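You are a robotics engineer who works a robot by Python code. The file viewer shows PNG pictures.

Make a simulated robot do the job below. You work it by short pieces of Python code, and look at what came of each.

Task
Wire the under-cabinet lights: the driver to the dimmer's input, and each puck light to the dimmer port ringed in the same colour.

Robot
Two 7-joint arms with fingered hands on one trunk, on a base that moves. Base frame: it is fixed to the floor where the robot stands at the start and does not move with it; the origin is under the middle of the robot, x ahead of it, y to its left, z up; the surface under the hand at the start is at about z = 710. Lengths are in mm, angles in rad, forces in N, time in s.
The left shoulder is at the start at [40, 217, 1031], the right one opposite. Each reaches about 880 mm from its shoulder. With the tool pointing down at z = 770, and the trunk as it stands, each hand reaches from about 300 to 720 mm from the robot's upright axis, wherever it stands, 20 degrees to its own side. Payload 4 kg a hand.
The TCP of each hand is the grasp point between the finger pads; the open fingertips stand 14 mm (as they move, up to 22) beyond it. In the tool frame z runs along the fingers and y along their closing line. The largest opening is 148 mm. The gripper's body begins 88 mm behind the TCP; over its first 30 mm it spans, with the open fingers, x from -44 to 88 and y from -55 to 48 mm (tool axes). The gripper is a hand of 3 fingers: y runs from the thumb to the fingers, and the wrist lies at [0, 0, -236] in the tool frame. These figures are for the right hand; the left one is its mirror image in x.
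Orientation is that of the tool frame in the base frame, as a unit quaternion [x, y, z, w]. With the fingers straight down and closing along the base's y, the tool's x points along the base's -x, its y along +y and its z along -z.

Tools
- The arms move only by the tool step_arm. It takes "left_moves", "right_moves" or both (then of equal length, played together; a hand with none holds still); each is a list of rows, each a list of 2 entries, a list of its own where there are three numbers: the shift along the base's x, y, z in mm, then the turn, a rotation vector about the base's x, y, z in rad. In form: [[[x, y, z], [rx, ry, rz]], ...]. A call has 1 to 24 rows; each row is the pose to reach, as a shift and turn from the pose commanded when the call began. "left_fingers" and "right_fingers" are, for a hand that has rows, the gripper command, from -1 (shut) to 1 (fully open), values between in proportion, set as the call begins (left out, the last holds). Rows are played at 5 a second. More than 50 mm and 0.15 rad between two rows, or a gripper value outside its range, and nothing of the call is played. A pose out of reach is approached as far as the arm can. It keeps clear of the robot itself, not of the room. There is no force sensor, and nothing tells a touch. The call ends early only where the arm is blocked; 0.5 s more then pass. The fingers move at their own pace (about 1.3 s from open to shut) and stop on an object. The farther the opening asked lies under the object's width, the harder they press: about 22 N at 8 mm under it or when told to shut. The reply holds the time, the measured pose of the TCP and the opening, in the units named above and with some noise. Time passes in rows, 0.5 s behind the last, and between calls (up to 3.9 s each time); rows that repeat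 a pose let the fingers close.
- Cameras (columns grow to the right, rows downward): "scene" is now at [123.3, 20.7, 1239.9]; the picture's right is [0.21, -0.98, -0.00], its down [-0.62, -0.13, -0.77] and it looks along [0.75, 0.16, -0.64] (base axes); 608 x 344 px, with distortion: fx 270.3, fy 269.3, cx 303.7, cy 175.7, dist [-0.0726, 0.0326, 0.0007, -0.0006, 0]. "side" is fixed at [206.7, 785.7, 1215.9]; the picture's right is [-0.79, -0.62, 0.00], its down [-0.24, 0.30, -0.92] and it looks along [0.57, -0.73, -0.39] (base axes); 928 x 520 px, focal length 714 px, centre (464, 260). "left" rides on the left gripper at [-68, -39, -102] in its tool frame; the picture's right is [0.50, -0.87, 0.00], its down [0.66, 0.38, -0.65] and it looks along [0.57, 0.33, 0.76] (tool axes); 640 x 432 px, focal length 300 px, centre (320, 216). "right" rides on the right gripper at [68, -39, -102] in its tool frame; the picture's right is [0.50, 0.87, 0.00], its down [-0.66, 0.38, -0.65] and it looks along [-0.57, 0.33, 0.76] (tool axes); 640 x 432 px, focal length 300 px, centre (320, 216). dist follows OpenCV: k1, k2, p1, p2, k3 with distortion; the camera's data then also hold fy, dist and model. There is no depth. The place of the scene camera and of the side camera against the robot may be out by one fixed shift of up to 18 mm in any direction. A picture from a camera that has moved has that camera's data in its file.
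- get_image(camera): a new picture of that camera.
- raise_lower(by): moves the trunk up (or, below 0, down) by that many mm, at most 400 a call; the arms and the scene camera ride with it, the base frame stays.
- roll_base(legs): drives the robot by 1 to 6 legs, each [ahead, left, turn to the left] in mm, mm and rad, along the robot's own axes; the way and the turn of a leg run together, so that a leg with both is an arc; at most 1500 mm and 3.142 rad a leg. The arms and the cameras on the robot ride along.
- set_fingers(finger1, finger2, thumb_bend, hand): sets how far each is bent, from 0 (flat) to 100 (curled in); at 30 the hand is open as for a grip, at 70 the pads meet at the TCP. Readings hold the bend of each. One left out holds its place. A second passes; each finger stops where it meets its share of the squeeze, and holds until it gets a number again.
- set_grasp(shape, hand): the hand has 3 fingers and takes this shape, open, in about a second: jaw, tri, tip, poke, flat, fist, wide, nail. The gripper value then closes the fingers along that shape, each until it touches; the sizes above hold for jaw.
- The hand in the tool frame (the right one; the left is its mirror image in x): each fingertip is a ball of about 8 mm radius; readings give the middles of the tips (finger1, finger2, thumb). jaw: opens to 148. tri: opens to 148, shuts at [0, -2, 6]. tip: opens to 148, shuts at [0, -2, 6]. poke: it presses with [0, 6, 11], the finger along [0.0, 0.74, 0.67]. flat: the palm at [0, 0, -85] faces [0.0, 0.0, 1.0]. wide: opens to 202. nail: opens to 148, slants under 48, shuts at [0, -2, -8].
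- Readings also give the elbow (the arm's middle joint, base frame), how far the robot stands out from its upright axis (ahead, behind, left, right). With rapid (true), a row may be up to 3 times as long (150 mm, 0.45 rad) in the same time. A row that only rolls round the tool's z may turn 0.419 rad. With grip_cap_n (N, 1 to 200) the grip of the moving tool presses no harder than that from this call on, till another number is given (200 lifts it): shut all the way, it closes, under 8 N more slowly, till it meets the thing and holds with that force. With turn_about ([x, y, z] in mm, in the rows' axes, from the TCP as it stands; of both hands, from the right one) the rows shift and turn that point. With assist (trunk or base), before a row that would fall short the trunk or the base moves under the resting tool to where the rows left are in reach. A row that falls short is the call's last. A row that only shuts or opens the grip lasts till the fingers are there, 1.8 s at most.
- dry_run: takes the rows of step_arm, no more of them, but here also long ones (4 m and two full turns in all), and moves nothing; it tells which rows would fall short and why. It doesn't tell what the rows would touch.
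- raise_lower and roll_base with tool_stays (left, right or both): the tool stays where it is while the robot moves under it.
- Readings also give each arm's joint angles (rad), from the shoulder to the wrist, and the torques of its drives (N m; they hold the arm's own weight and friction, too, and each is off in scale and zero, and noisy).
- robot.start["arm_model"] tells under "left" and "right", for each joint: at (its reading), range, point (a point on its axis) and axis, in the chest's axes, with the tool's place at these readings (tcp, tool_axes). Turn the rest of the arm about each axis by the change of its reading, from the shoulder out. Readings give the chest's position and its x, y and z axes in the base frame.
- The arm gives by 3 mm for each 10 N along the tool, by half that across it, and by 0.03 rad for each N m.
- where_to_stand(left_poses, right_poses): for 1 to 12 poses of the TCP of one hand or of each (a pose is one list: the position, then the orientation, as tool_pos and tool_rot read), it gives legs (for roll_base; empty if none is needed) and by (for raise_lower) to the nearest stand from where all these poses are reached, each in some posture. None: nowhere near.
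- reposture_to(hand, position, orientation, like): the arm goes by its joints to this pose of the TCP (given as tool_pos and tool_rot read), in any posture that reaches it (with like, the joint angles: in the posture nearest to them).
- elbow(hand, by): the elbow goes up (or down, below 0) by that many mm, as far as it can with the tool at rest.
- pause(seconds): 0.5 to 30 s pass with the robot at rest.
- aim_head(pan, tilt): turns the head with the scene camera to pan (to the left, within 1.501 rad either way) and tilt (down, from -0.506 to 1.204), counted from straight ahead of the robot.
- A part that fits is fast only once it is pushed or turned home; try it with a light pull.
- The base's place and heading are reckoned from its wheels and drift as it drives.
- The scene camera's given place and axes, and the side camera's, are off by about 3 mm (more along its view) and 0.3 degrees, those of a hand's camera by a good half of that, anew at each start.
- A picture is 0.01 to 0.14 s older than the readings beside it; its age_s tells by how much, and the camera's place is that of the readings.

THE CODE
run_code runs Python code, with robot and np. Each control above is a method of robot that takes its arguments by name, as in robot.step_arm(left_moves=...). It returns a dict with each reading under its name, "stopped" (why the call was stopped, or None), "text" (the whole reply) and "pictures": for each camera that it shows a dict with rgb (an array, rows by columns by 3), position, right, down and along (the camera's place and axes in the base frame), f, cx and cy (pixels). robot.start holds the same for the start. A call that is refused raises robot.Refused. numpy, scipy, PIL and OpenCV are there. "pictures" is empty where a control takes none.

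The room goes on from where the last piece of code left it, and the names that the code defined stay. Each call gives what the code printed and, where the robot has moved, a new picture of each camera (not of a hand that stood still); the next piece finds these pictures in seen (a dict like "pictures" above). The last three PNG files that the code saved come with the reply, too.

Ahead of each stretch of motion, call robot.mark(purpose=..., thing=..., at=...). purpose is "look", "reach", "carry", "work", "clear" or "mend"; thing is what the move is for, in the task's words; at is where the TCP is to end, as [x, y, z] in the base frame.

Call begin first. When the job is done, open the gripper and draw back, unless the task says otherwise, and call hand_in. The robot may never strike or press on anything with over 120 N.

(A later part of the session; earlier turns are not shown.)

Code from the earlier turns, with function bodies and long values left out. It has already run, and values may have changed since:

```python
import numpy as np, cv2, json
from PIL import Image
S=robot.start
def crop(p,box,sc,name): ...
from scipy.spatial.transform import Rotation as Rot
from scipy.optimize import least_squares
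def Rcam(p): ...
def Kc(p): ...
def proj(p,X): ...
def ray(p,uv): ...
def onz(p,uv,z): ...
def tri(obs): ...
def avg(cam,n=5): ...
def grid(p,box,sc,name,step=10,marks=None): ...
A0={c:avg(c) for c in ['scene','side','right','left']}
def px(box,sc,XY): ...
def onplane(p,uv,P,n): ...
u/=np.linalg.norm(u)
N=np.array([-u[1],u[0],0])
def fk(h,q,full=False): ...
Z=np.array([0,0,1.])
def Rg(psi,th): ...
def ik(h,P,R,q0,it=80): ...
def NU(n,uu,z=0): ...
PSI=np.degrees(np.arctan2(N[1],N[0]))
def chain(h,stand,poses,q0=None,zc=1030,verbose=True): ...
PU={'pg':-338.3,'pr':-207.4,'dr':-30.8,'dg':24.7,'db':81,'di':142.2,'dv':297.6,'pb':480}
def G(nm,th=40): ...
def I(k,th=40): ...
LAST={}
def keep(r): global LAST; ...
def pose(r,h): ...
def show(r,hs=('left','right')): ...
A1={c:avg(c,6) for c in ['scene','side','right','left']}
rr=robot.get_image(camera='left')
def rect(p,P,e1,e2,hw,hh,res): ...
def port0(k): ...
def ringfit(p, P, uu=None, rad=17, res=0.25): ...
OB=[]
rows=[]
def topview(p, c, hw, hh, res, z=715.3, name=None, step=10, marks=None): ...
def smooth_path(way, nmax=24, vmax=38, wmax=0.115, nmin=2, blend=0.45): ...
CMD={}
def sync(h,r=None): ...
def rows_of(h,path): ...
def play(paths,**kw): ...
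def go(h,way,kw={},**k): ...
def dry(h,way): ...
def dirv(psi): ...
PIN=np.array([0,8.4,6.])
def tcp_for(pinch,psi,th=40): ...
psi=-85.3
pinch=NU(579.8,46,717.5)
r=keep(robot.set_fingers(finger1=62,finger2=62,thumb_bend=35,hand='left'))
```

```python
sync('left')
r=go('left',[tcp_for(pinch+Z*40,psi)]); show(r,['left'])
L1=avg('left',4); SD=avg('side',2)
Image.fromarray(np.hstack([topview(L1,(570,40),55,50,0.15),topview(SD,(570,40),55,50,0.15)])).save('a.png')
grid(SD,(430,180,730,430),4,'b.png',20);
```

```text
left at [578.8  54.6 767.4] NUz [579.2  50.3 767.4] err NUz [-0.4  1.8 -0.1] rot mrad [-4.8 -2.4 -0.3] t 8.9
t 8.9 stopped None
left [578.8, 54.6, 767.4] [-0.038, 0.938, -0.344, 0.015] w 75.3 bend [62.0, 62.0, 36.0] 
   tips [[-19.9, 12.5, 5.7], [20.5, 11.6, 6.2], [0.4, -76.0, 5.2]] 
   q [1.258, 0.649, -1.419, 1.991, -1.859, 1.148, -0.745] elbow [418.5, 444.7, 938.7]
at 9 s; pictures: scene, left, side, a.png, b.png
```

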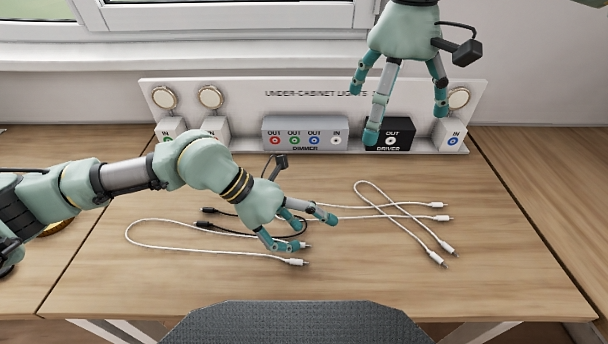

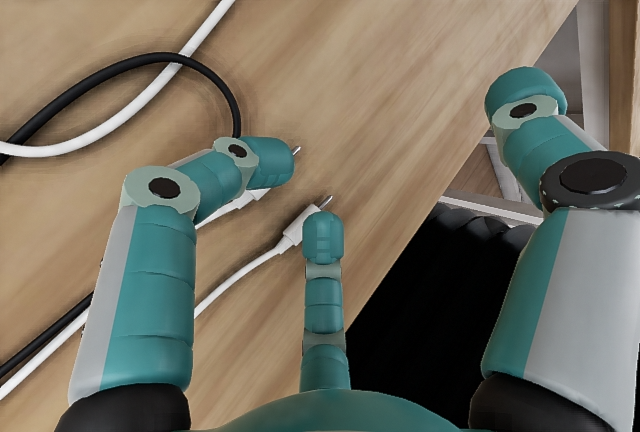

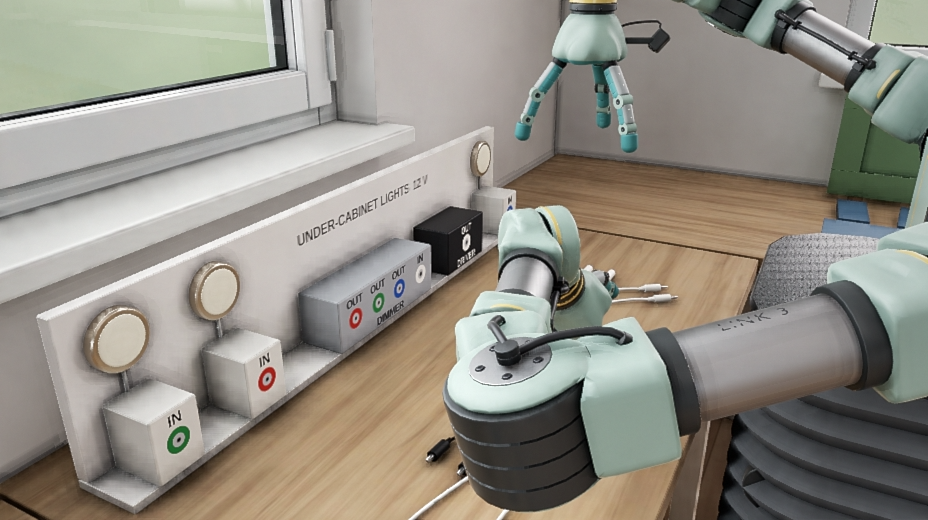

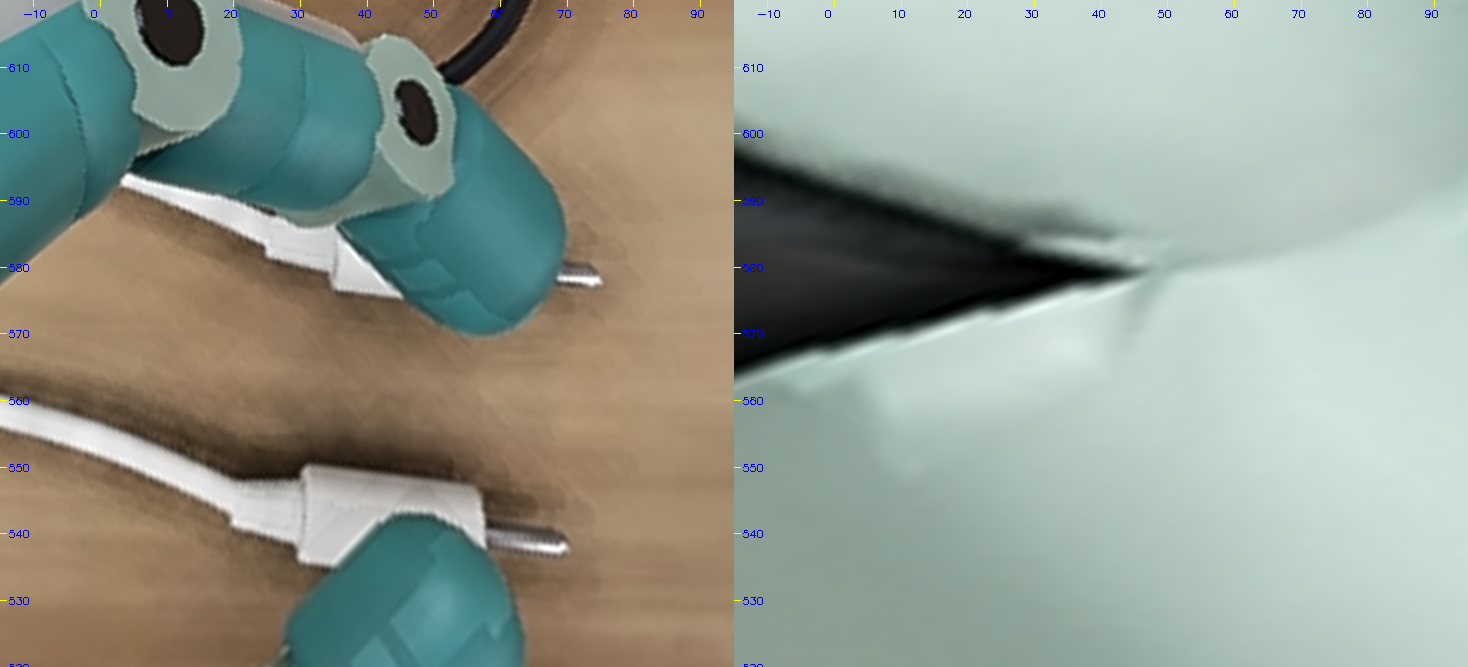

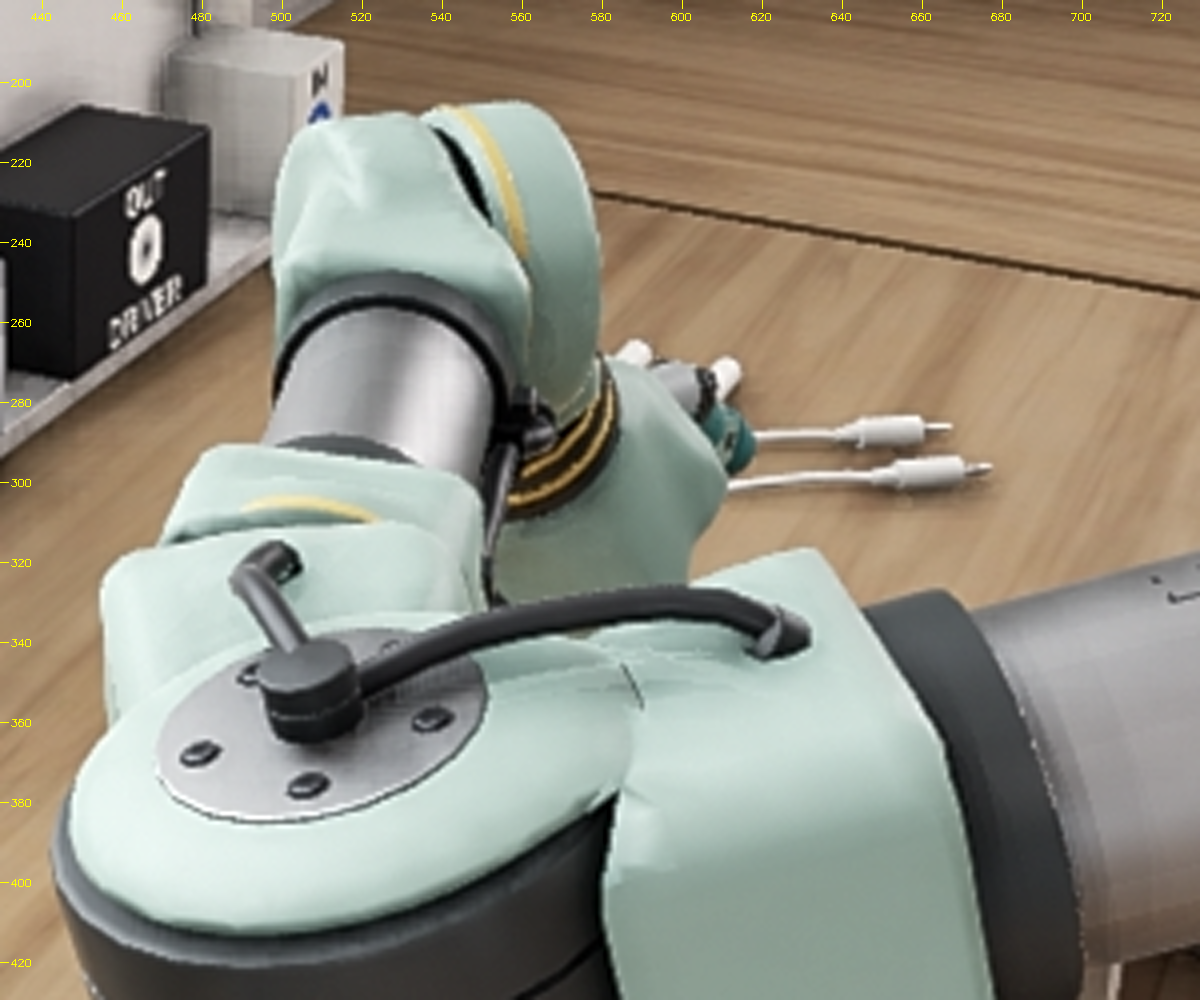

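```python
ps=[robot.get_image(camera='left')['pictures']['left'] for i in range(10)]
print(np.array([p['position'] for p in ps])); print((np.array([p['along'] for p in ps])*1000))
def camtool(h):
    s=1 if h=='right' else -1
    al=np.array([-0.5666*s,0.3274,0.7563]); ri=np.array([0.5,0.866*s,0]); dn=np.cross(al,ri)
    return dict(position=np.array([68.*s,-39.2,-102.]),right=ri,down=dn,along=al,f=300.,cx=319.5,cy=215.5)
def circ(img,p,C,rad,box,sc,col):
    C=np.array(C,float); v=C-p['position']; D=np.linalg.norm(v); v/=D; e1=np.cross(v,[0.3,0.5,0.8]);e1/=np.linalg.norm(e1);e2=np.cross(v,e1)
    a=np.linspace(0,2*np.pi,60); X=C-v*rad*rad/D+rad*np.sqrt(1-rad*rad/D/D)*(np.outer(np.cos(a),e1)+np.outer(np.sin(a),e2))
    line(img,p,X,box,sc,col)
def line(img,p,X,box,sc,col):
    uv=(proj(p,X)-np.array(box[:2])+.5)*sc-.5
    cv2.polylines(img,[np.round(uv*8).astype(np.int32)],False,col,1,cv2.LINE_AA,3)
box=(200,110,380,290); im=grid(L1,box,6,None)
ct=camtool('left')
for t in LAST['left_fingertips'][:2]:
    circ(im,ct,t,8,box,6,(255,0,0)); circ(im,ct,t,10,box,6,(255,255,0))
Image.fromarray(im).save('a.png')
P,R=pose(LAST,'left'); print('cam in tool',R.T@(L1['position']-P),(Rcam(L1)@R)*100)
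```

```text
[[643.1  98.1 870.7]
 [643.1  98.1 870.7]
 [643.1  98.1 870.7]
 [643.1  98.1 870.7]
 [643.1  98.1 870.7]
 [643.1  98.1 870.7]
 [643.1  98.1 870.7]
 [643.1  98.1 870.7]
 [643.1  98.1 870.7]
 [643.1  98.1 870.7]]
[[-542.9 -283.6 -790.5]
 [-542.9 -283.6 -790.5]
 [-542.9 -283.6 -790.5]
 [-542.9 -283.6 -790.5]
 [-542.9 -283.6 -790.5]
 [-542.9 -283.6 -790.5]
 [-542.9 -283.6 -790.5]
 [-542.9 -283.6 -790.5]
 [-542.9 -283.6 -790.5]
 [-542.9 -283.6 -790.5]]
cam in tool [ -67.8  -37.6 -103.3] [[ 50.  -86.6   0.2]
 [ 65.5  37.7 -65.4]
 [ 56.6  32.9  75.6]]
at 9 s; pictures: a.png
```

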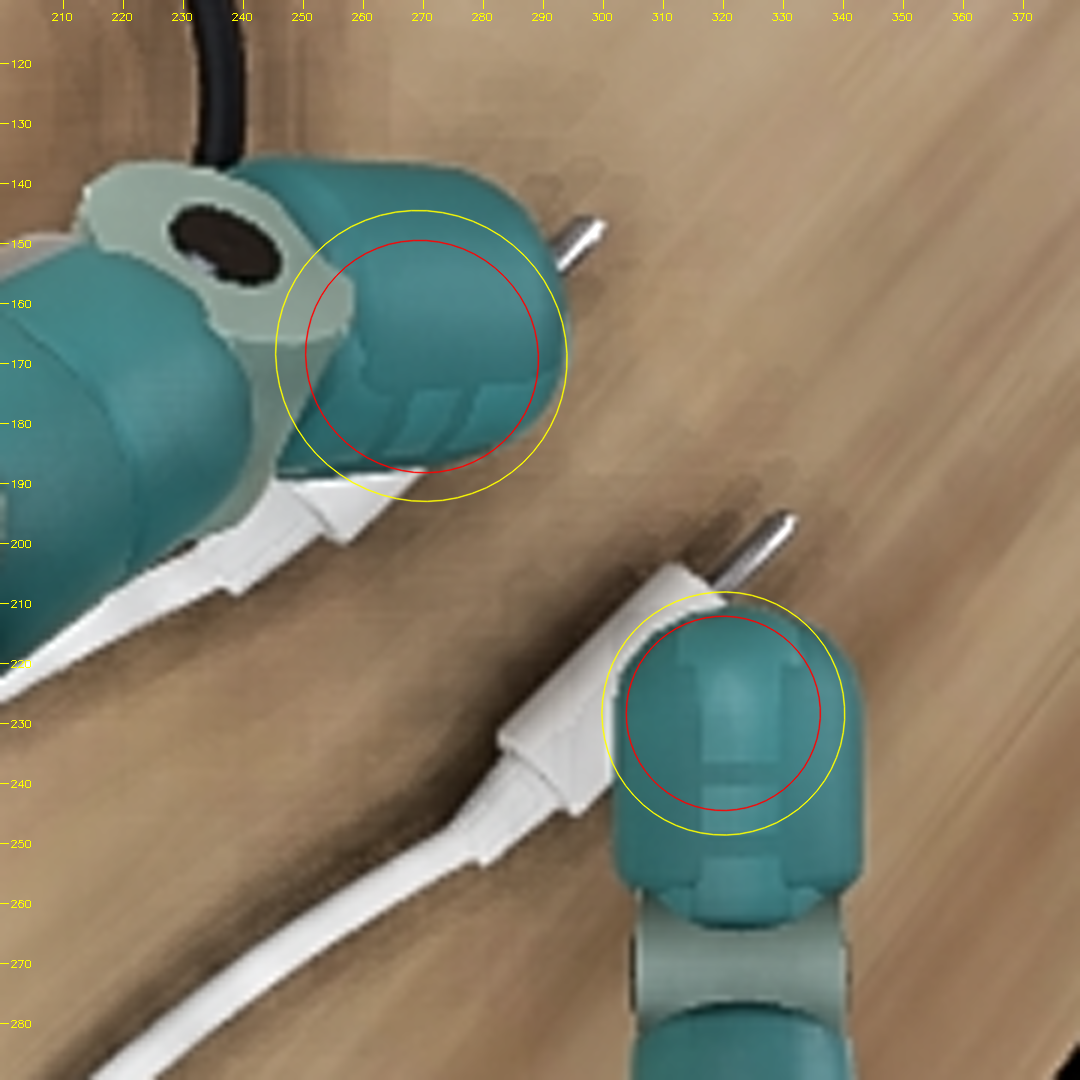

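```python
CT={'left':[],'right':[]}
def logcam(h,r,p):
    P,R=pose(r,h); CT[h].append((R.T@(p['position']-P),Rot.from_matrix(R.T@Rcam(p).T)))
for h in CT: logcam(h,S,S['pictures'][h])
logcam('left',LAST,L1)
def toolpose(h,p):
    t=np.mean([c[0] for c in CT[h]],0); Rc=Rot.concatenate([c[1] for c in CT[h]]).mean().as_matrix()
    R=Rcam(p).T@Rc.T; return p['position']-R@t,R
def nuz(P): P=np.array(P); return np.array([P@N,P@u,P[2]])
def look(h,n=3,log=True):
    p=avg(h,n)
    if log: logcam(h,LAST,p)
    P,R=toolpose(h,p); e=P-CMD[h][0]
    print(h,'tcp(cam)',nuz(P),'err',nuz(e),'rot mrad NUz',nuz(Rot.from_matrix(R@CMD[h][1].T).as_rotvec()*1000),'pinch',nuz(P+R@PIN))
    return p
look('left',1,False)
r=keep(robot.set_fingers(finger1=63.5,finger2=63.5,hand='left')); show(r,['left'])
psi=-85.8; pinch=NU(581.0,46,717.5)
r=go('left',[tcp_for(pinch,psi)],vmax=14); show(r,['left'])
L2=look('left')
grid(L2,(200,110,400,290),6,'a.png');
```

```text
left tcp(cam) [579.3  50.4 767. ] err [-0.3  1.8 -0.5] rot mrad NUz [-4.3  2.2 -0.5] pinch [579.5  47.8 757. ]
t 9.8 stopped None
left [579.0, 54.5, 767.4] [-0.038, 0.938, -0.344, 0.015] w 73.9 bend [63.0, 63.0, 36.0] 
   tips [[-18.0, 11.3, 7.0], [18.5, 10.9, 5.4], [0.4, -76.0, 5.2]] 
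   q [1.258, 0.649, -1.419, 1.991, -1.857, 1.148, -0.747] elbow [418.5, 444.7, 938.7]
left at [580.   57.7 729.6] NUz [580.9  47.5 729.6] err NUz [ 0.2 -1.1  2.1] rot mrad [ 1.5 -2.3  2.1] t 11.4
t 11.4 stopped None
left [580.0, 57.7, 729.6] [-0.035, 0.939, -0.341, 0.014] w 72.6 bend [64.0, 64.0, 36.0] 
   tips [[-18.2, 9.8, 6.0], [17.8, 9.2, 5.2], [0.4, -76.0, 5.2]] 
   q [1.196, 0.642, -1.45, 1.941, -1.88, 1.105, -0.801] elbow [414.6, 442.9, 918.1]
left tcp(cam) [581.5  48.3 729.4] err [ 0.7 -0.3  1.9] rot mrad NUz [0.  2.  0.6] pinch [581.8  45.7 719.4]
at 11 s; pictures: scene, left, side, a.png
```

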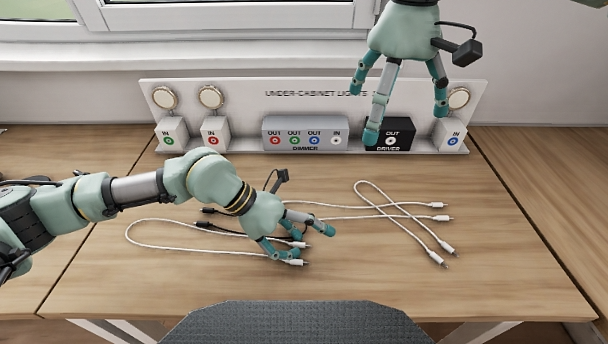

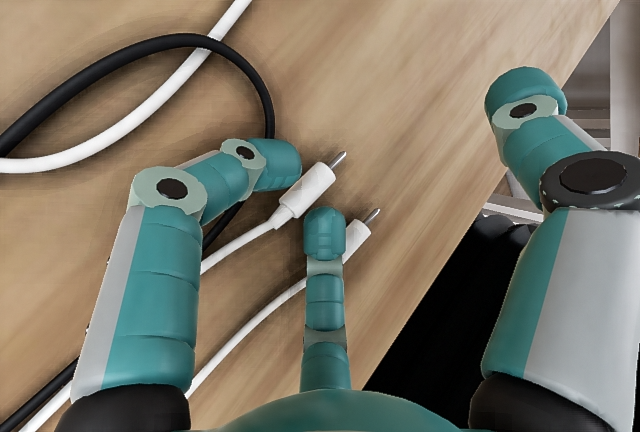

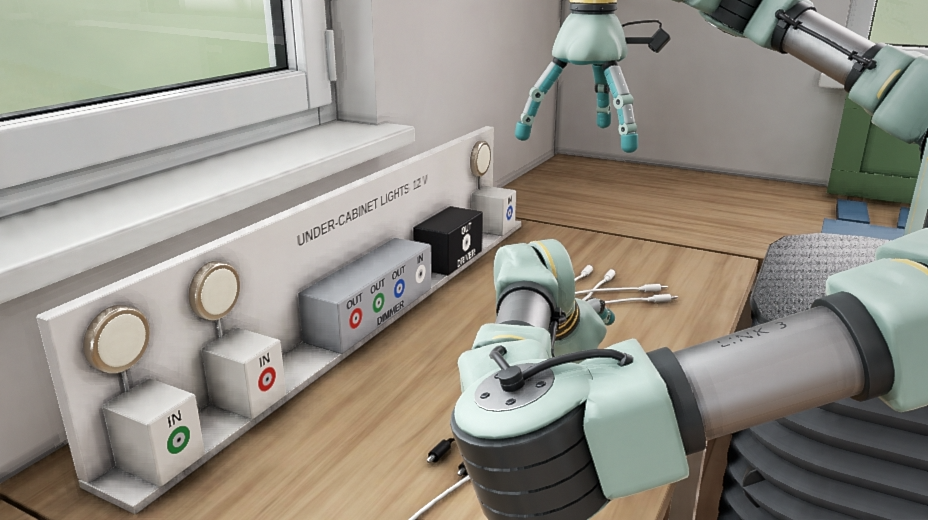

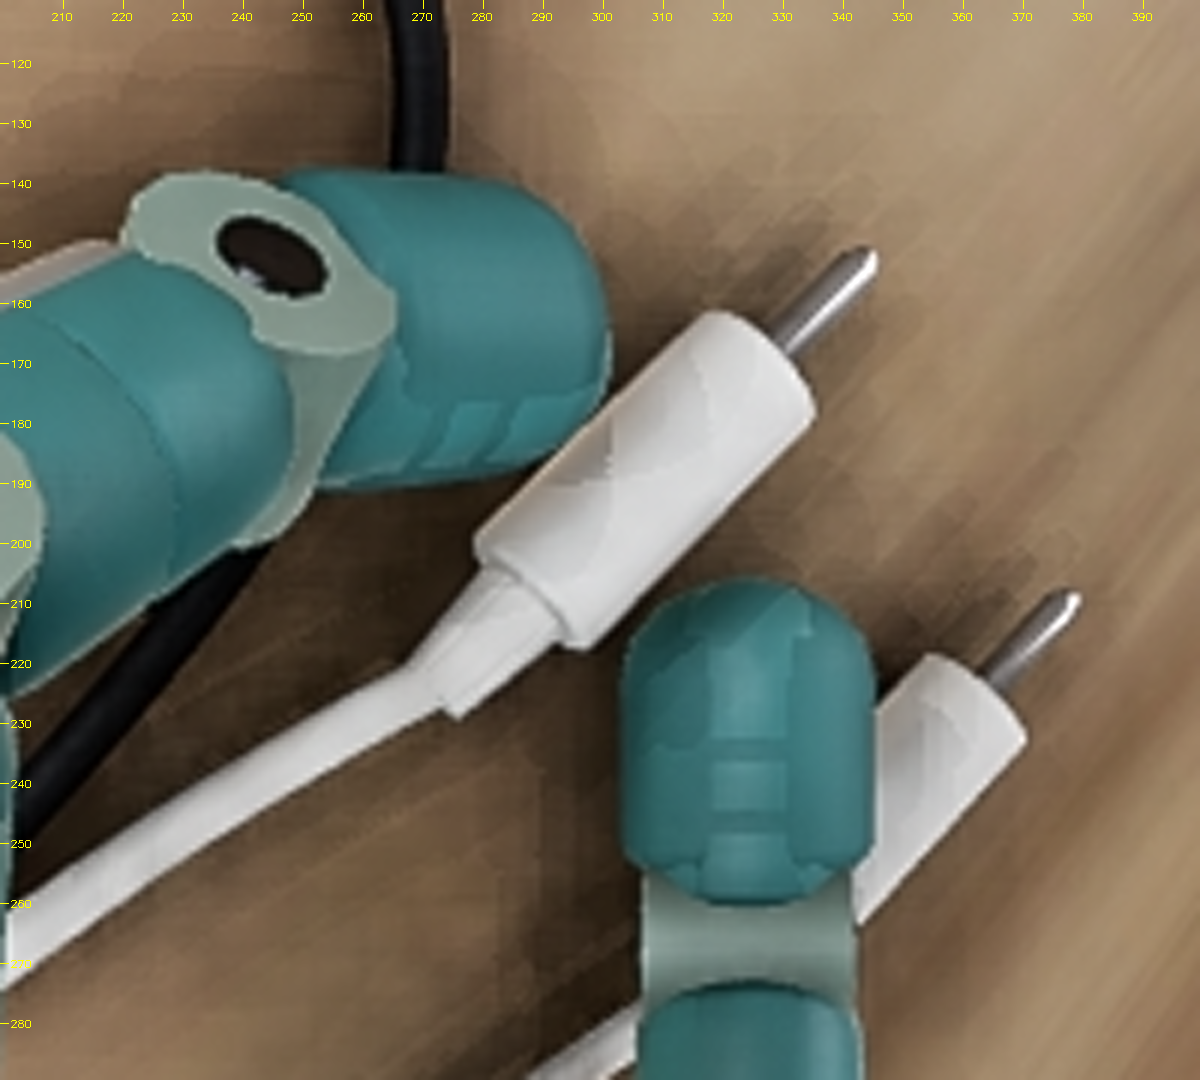

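```python
print('tip',tri([(L1,px((200,110),6,(598,224))),(L2,px((200,110),6,(866,258)))]))
print('C2 tip',tri([(L1,px((200,110),6,(790,520))),(L2,px((200,110),6,(1073,598)))]))
r=keep(robot.set_fingers(finger1=71,finger2=71,hand='left')); show(r,['left'])
L3=look('left')
grid(L3,(200,110,400,290),6,'a.png');
```

```text
tip (array([583.1,  31.3, 717.4]), [array([ 0. , -0.3]), array([-0.1,  0.3])])
C2 tip (array([547.8,  32.1, 724.3]), [array([ 0.2, -0.5]), array([-0.2,  0.6])])
t 12.5 stopped None
left [580.4, 57.5, 729.2] [-0.034, 0.939, -0.341, 0.015] w 67.0 bend [67.0, 66.0, 36.0] 
   tips [[-8.6, 5.0, 7.5], [12.4, 6.9, 7.6], [0.4, -76.0, 5.2]] 
   q [1.196, 0.642, -1.45, 1.941, -1.88, 1.103, -0.801] elbow [414.6, 442.9, 918.1]
left tcp(cam) [581.6  48.3 729. ] err [ 0.9 -0.2  1.5] rot mrad NUz [-0.3  3.4  1. ] pinch [581.9  45.8 719. ]
at 13 s; pictures: scene, left, side, a.png
```

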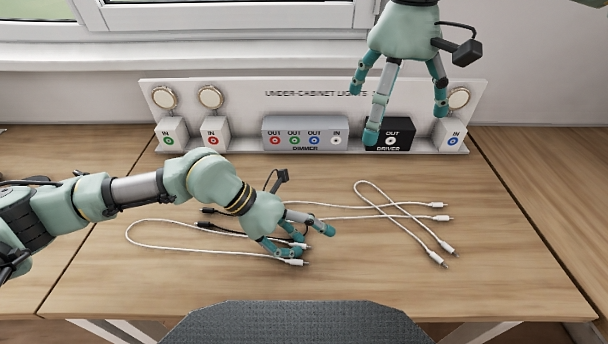

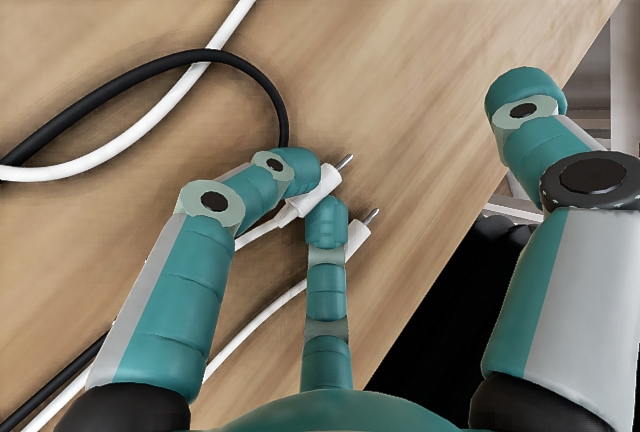

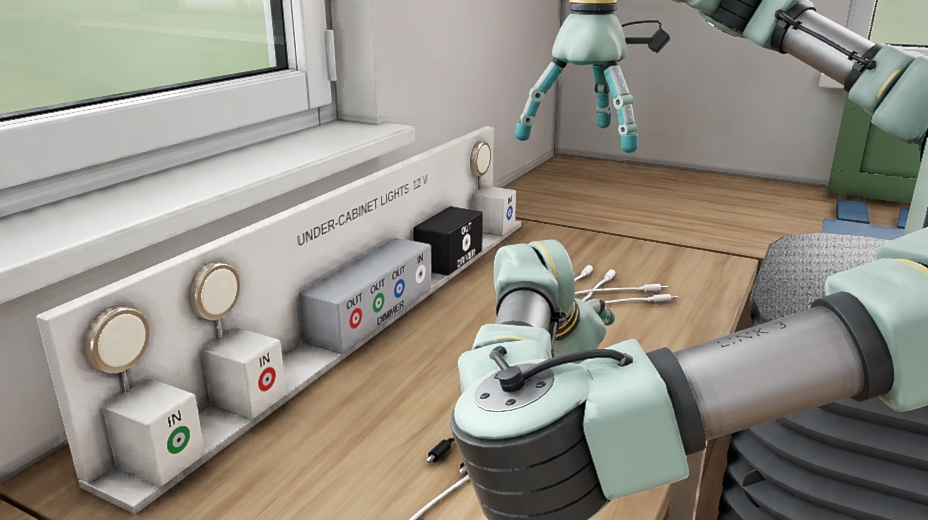

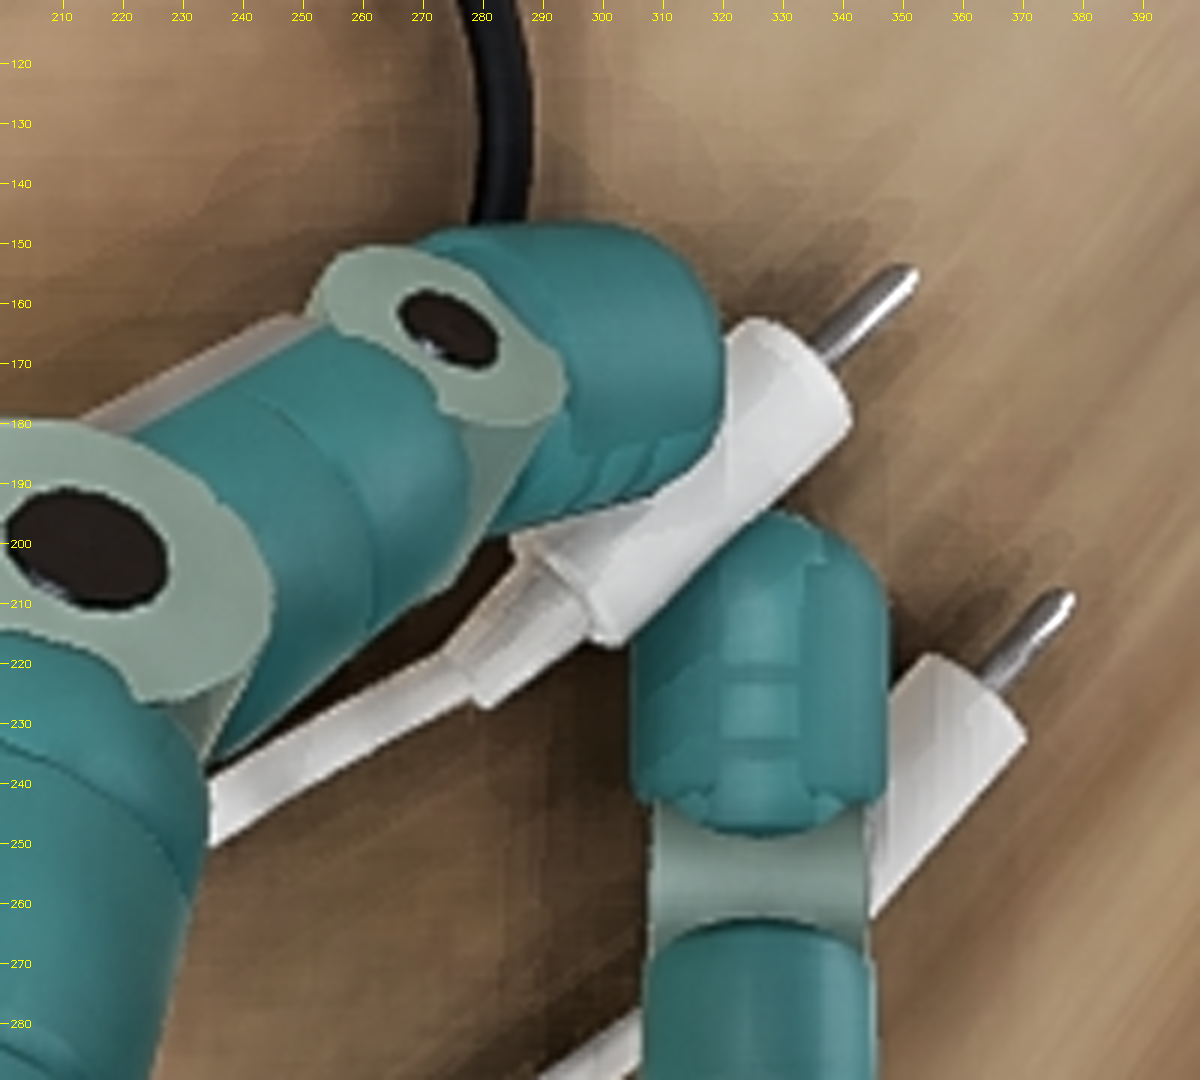

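```python
robot.mark(purpose='carry',thing='first plug of the green light cable',at=tcp_for(NU(845,-338,765),PSI)[0].tolist())
r=go('left',[tcp_for(pinch+Z*45,psi)],vmax=11); show(r,['left'])
L4=look('left')
grid(L4,(200,110,400,290),6,'a.png');
```

```text
left at [580.5  57.3 772. ] NUz [581.3  48.  772. ] err NUz [ 0.6 -0.6 -0.5] rot mrad [ 4.   0.9 -1.2] t 14.2
t 14.2 stopped None
left [580.5, 57.3, 772.0] [-0.034, 0.94, -0.34, 0.012] w 67.9 bend [67.0, 65.0, 36.0] 
   tips [[-9.6, 6.5, 8.4], [13.9, 7.4, 8.4], [0.4, -76.0, 5.2]] 
   q [1.271, 0.648, -1.415, 1.983, -1.841, 1.168, -0.766] elbow [422.0, 443.4, 943.6]
left tcp(cam) [580.6  47.5 772.6] err [-0.1 -1.   0.1] rot mrad NUz [2.3 0.8 0. ] pinch [580.9  44.9 762.6]
at 15 s; pictures: scene, left, side, a.png
```

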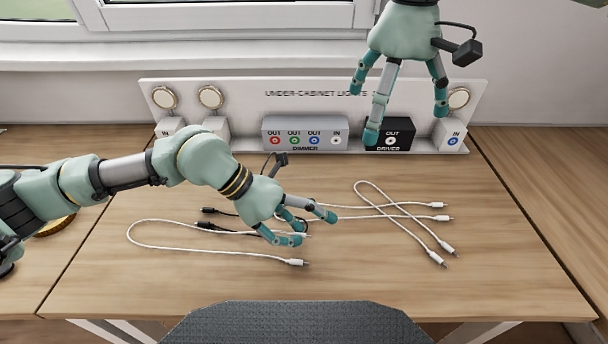

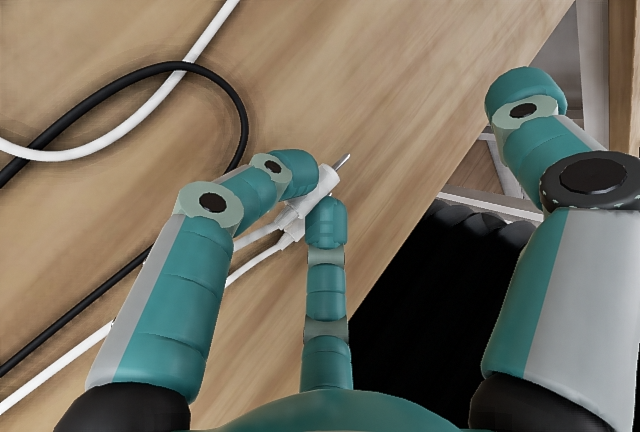

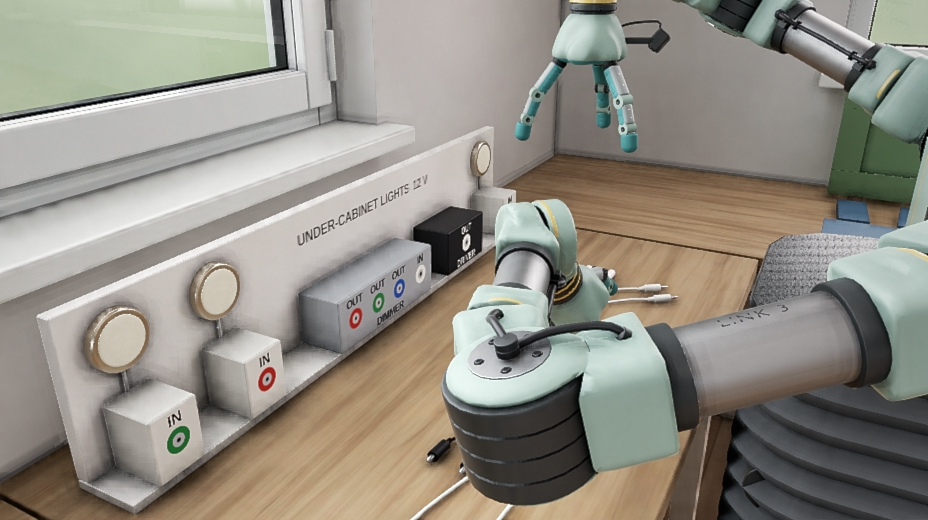

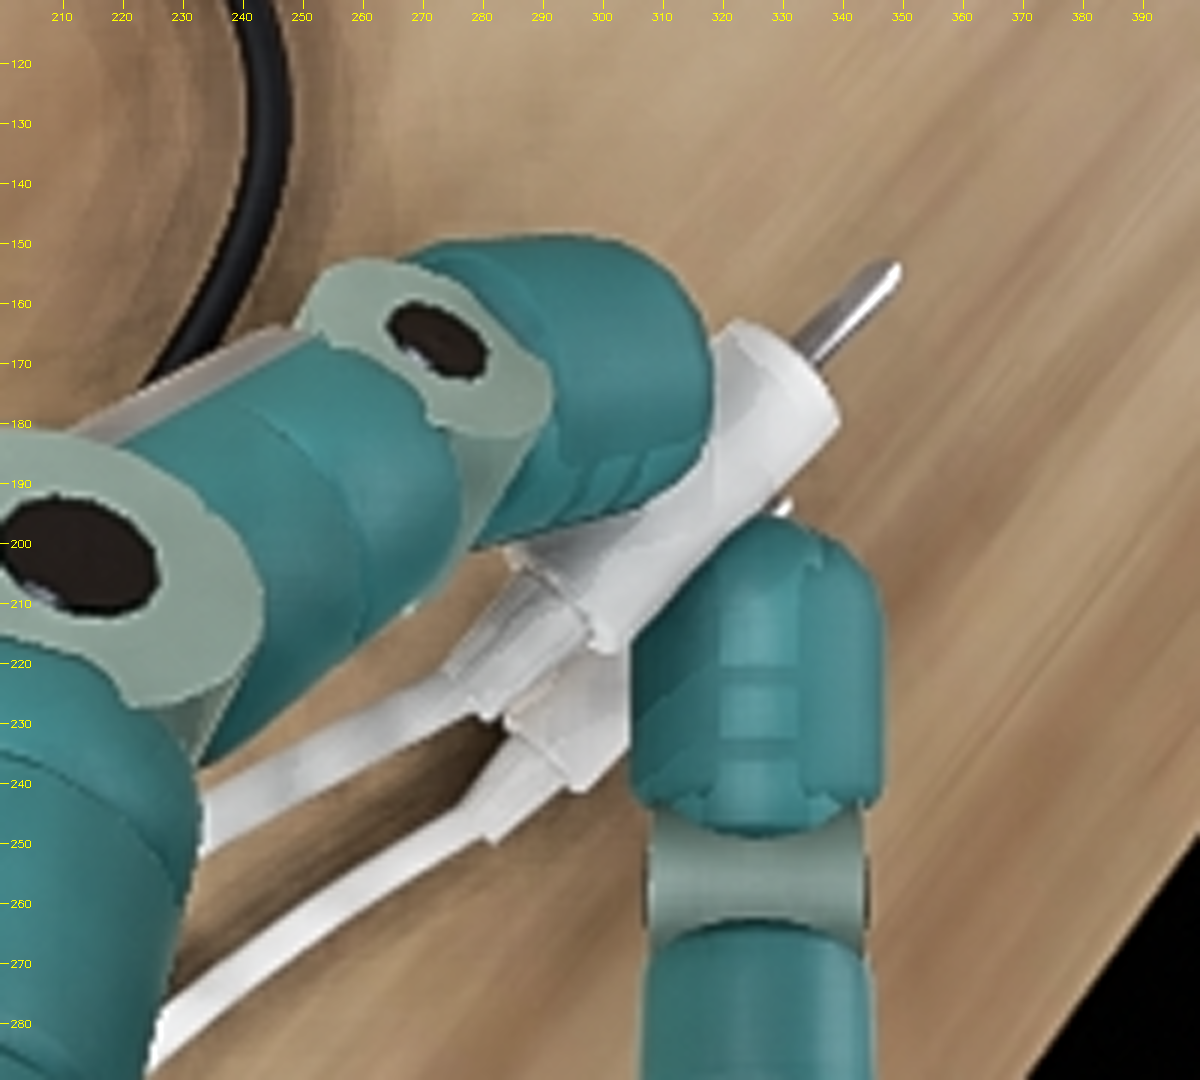

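```python
r=go('left',[tcp_for(NU(600,-170,835),-35),tcp_for(NU(730,-338,800),PSI),tcp_for(NU(832,-337,766),PSI)],vmax=34); show(r,['left'])
L5=look('left'); SD=avg('side',4)
grid(L5,(220,60,460,260),5,'a.png'); grid(SD,(140,370,300,500),7,'b.png');
```

```text
left at [761.4 482.9 776.6] NUz [ 835.8 -338.2  776.6] err NUz [ 1.2 -1.2  0.6] rot mrad [-0.5 -0.2  2.9] t 19.4
t 19.4 stopped None
left [761.4, 482.9, 776.6] [0.723, -0.601, 0.219, -0.263] w 68.3 bend [67.0, 65.0, 36.0] 
   tips [[-9.0, 6.9, 7.5], [13.9, 7.4, 8.4], [0.4, -76.0, 5.2]] 
   q [1.213, 0.944, -1.234, 1.485, -2.48, 1.164, 0.295] elbow [332.7, 515.6, 958.5]
left tcp(cam) [ 837.4 -338.8  776.4] err [ 2.8 -1.8  0.4] rot mrad NUz [-0.2  0.9  0.7] pinch [ 834.8 -338.8  766.4]
at 19 s; pictures: scene, left, side, a.png, b.png
```

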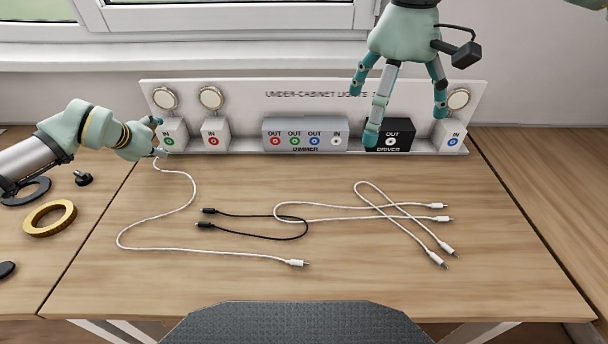

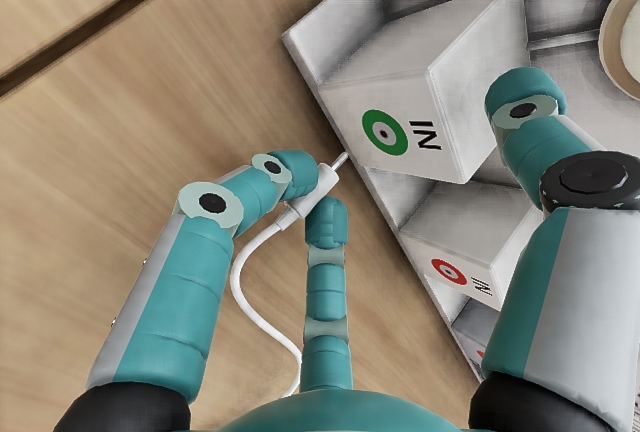

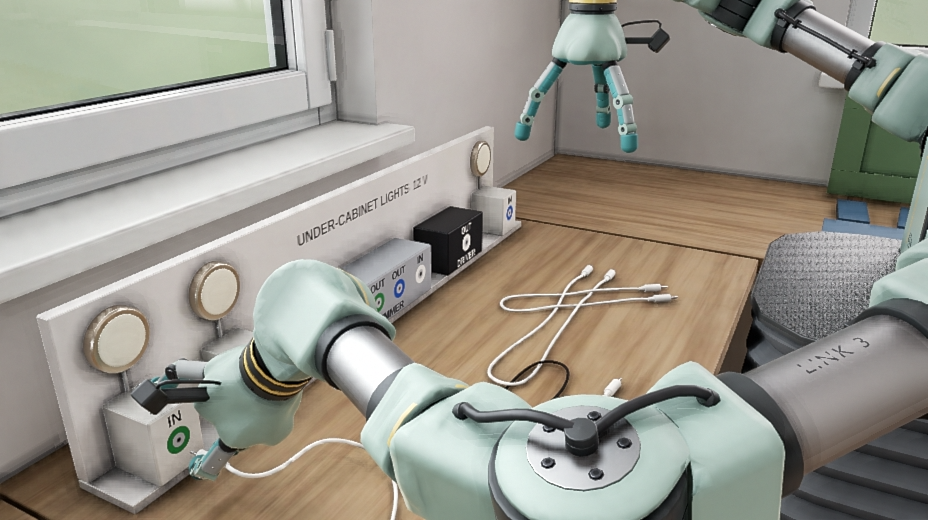

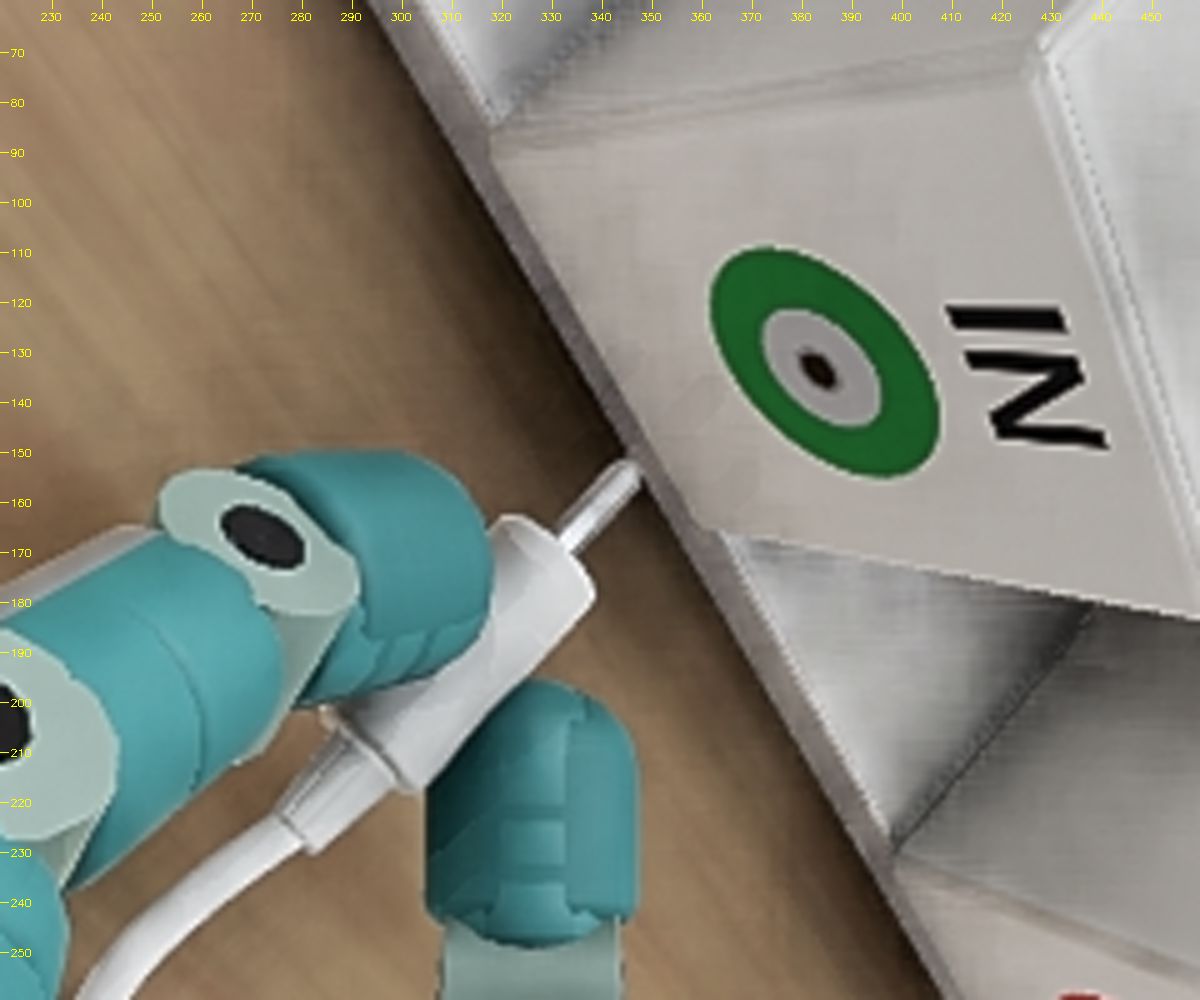

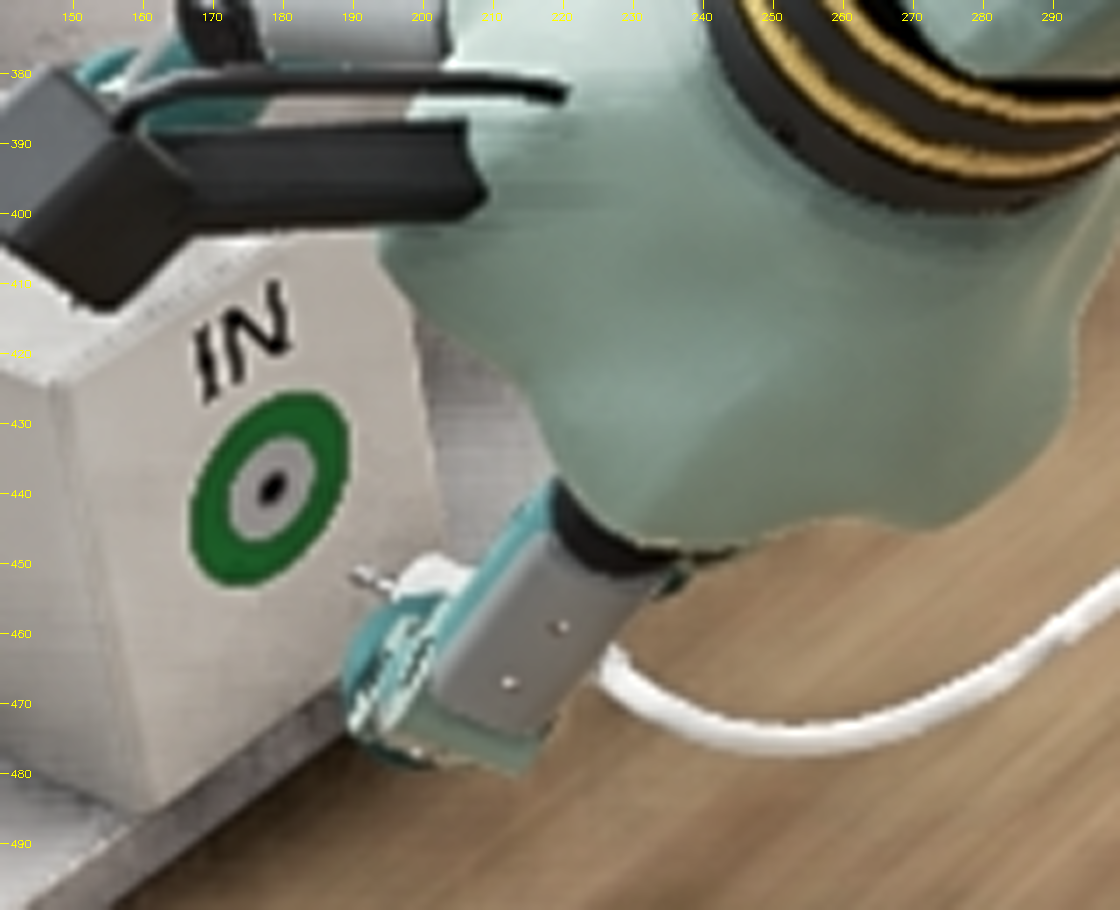

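```python
from scipy.ndimage import map_coordinates, gaussian_filter1d
def samp(im,uv):
    uv=np.asarray(uv,np.float32); return cv2.remap(im,uv[...,0],uv[...,1],cv2.INTER_CUBIC,borderMode=cv2.BORDER_REPLICATE)
def find_edges(p,uv,nrm,w):
    im=p['rgb'].astype(np.float32); t=np.arange(-w-1.5,w+1.51,0.125); tg=np.stack([-nrm[:,1],nrm[:,0]],1)
    prof=sum(samp(im,uv[:,None]+t[None,:,None]*nrm[:,None]+k*tg[:,None]) for k in (-.7,0,.7))/3
    g=np.linalg.norm(gaussian_filter1d(prof,4,axis=1,order=1),axis=2)*8
    pk=np.zeros_like(g,bool); pk[:,1:-1]=(g[:,1:-1]>=g[:,:-2])&(g[:,1:-1]>g[:,2:]); pk&=(np.abs(t)<=w)[None]
    sc=np.where(pk,np.sqrt(g)*np.exp(-0.5*(t/(0.8*w))**2),0); i=sc.argmax(1); k=np.arange(len(i))
    ok=(sc[k,i]>0)&(g[k,i]>5)
    ins=prof[k,np.clip(i-12,0,len(t)-1)]; out=prof[k,np.clip(i+12,0,len(t)-1)]
    return t[i],ok,ins,out
def teal(c): return (c[:,1]-c[:,0])>14
def plug_curves(p,F,a,D):
    rb,Lb,rp,Lp=D; O=p['position']; w=O-F; back=w@a<0; w=w-(w@a)*a; d=np.linalg.norm(w); e1=w/d; e2=np.cross(a,e1); cv=[]
    def side(r,s0,s1,n,tag):
        c=r/d; sn=np.sqrt(1-c*c)
        for sg in (1,-1):
            o=c*e1+sg*sn*e2; s=np.linspace(s0,s1,n); cv.append((tag,F+s[:,None]*a+r*o,np.tile(o,(n,1))))
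    side(rb,-Lb+1,-1,20,'body'); side(rp,4.5,Lp-rp,8,'pin')
    an=np.linspace(-1.25,1.25,12); o=np.outer(np.cos(an),e1)+np.outer(np.sin(an),e2)
    cv.append(('front',F+rb*o,np.tile(a,(12,1)))); cv.append(('rear',F-Lb*a+rb*o,np.tile(-a,(12,1))))
    C=F+(Lp-rp)*a; v=(C-O)/np.linalg.norm(C-O); f=a-(a@v)*v; f/=np.linalg.norm(f); g=np.cross(v,f)
    an=np.linspace(-1.1,1.1,6); o=np.outer(np.cos(an),f)+np.outer(np.sin(an),g); cv.append(('tip',C+rp*o,o))
    return cv
def ring_curves(p,C,radii,n=48):
    an=np.linspace(0,2*np.pi,n,endpoint=False); o=np.outer(np.cos(an),u)+np.outer(np.sin(an),Z)
    return [('r%d'%i,C+r*o,o) for i,r in enumerate(radii)]
def flat(p,cv):
    uv=[];nr=[];tg=[]
    for tag,X,o in cv:
        q=proj(p,X); t=np.gradient(q,axis=0); n=np.stack([-t[:,1],t[:,0]],1); n/=np.linalg.norm(n,axis=1)[:,None]+1e-9
        n*=np.sign(((proj(p,X+0.1*o)-q)*n).sum(1))[:,None]; uv.append(q);nr.append(n);tg+= [tag]*len(q)
    return np.vstack(uv),np.vstack(nr),np.array(tg)
def fit_edges(views,model,x0,prior=None,ws=(4,3,2,1.5,1.2),accept=None,sig=0.3):
    # views: list of pictures; model(i,p,x)->curves
    x=np.array(x0,float)
    for w in ws:
        M=[]
        for i,p in enumerate(views):
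            uv,nr,tg=flat(p,model(i,p,x)); t,ok,ins,out=find_edges(p,uv,nr,w)
            ok&=(uv[:,0]>2)&(uv[:,1]>2)&(uv[:,0]<p['rgb'].shape[1]-3)&(uv[:,1]<p['rgb'].shape[0]-3)
            if accept is not None: ok&=accept(i,tg,ins,out,uv)
            M.append((uv+t[:,None]*nr,nr,ok,tg))
        def res(x):
            r=[((np.vstack([proj(p,c[1]) for c in model(i,p,x)])-m[0])*m[1]).sum(1)[m[2]]/sig for i,(p,m) in enumerate(zip(views,M))]
            r=np.concatenate(r); r=np.sign(r)*np.sqrt(np.log1p(r*r/(w*w))*w*w)
            return np.r_[r,prior(x)] if prior else r
        o=least_squares(res,x,method='lm',diff_step=None); x=o.x
    sd=np.sqrt(np.diag(np.linalg.pinv(o.jac.T@o.jac)))
    return x,sd,M,np.sqrt(np.mean(o.fun**2))*sig
def draw_fit(p,cv,M,box,sc,im=None):
    if im is None: im=grid(p,box,sc,None)
    for tag,X,o in cv: line(im,p,X,box,sc,(255,0,0))
    if M is not None:
        for q in M[0][M[2]]: cv2.circle(im,tuple(int(v) for v in np.round((q-np.array(box[:2])+.5)*sc-.5)),1,(255,255,0),-1)
    return im
def adir(yaw,el): return dirv(yaw)*np.cos(np.radians(el))+Z*np.sin(np.radians(el))
noteal=lambda i,tg,ins,out,uv:~teal(ins)
def f2(x): return np.round(np.array(x,float),2).tolist()
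# plug size from the views of it lying on the table
vs=[L2,L1,A1['left']]
F0=NU(579.5,61.5,716)
mod=lambda i,p,x:plug_curves(p,x[:3],adir(x[3],x[4]),x[5:9])
x,sd,M,rms=fit_edges(vs,mod,np.r_[F0,-86,0,6,27,1.75,14],accept=lambda i,tg,ins,out,uv:~teal(ins)&(~teal(out)|(i==0)))
print(f2(x),f2(sd),rms,nuz(x[:3]))
ims=[draw_fit(L2,mod(0,L2,x),M[0],(260,135,360,235),6),draw_fit(L1,mod(1,L1,x),M[1],(220,125,320,225),6)]
Image.fromarray(np.hstack(ims)).save('a.png')
# ring size from the side camera
for k in ['pg','pr']:
    P,_,_=ringfit(A1['side'],port0(k))
    x,sd,M,rms=fit_edges([A1['side']],lambda i,p,x:ring_curves(p,P+u*x[0]+Z*x[1],x[2:4]),[0,0,15,7.5],ws=(2,1.5,1.2)); print(k,f2(x),f2(sd),rms)
Pp=onplane(L5,px((220,60),5,(818,370)),port0('pg'),N); print('port by hand cam on plane',nuz(Pp))
x,sd,M,rms=fit_edges([L5],lambda i,p,x:ring_curves(p,Pp+u*x[0]+Z*x[1],x[2:5]),[0,0,15,7.5,2.2],ws=(2,1.5,1.2)); print(f2(x),f2(sd),rms)
Image.fromarray(draw_fit(L5,ring_curves(L5,Pp+u*x[0]+Z*x[1],x[2:5]),M[0],(350,100,420,165),10)).save('b.png')
```

```text
[581.72, 43.54, 716.83, -84.42, 6.03, 6.15, 26.33, 0.4, 12.61] [0.16, 0.15, 0.33, 0.46, 0.87, 0.03, 0.12, 0.04, 0.2] 0.3153651052897412 [580.1  61.7 716.8]
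pg [0.05, -0.02, 14.48, 7.67] [0.05, 0.06, 0.05, 0.05] 0.10282415456510573
pr [-0.01, 0.04, 14.44, 7.66] [0.07, 0.07, 0.07, 0.07] 0.0905910006503006
port by hand cam on plane [ 885.6 -333.5  769. ]
[-0.16, 0.29, 13.9, 7.23, 2.06] [0.03, 0.03, 0.03, 0.03, 0.04] 0.20284689879706602
at 19 s; pictures: a.png, b.png
```

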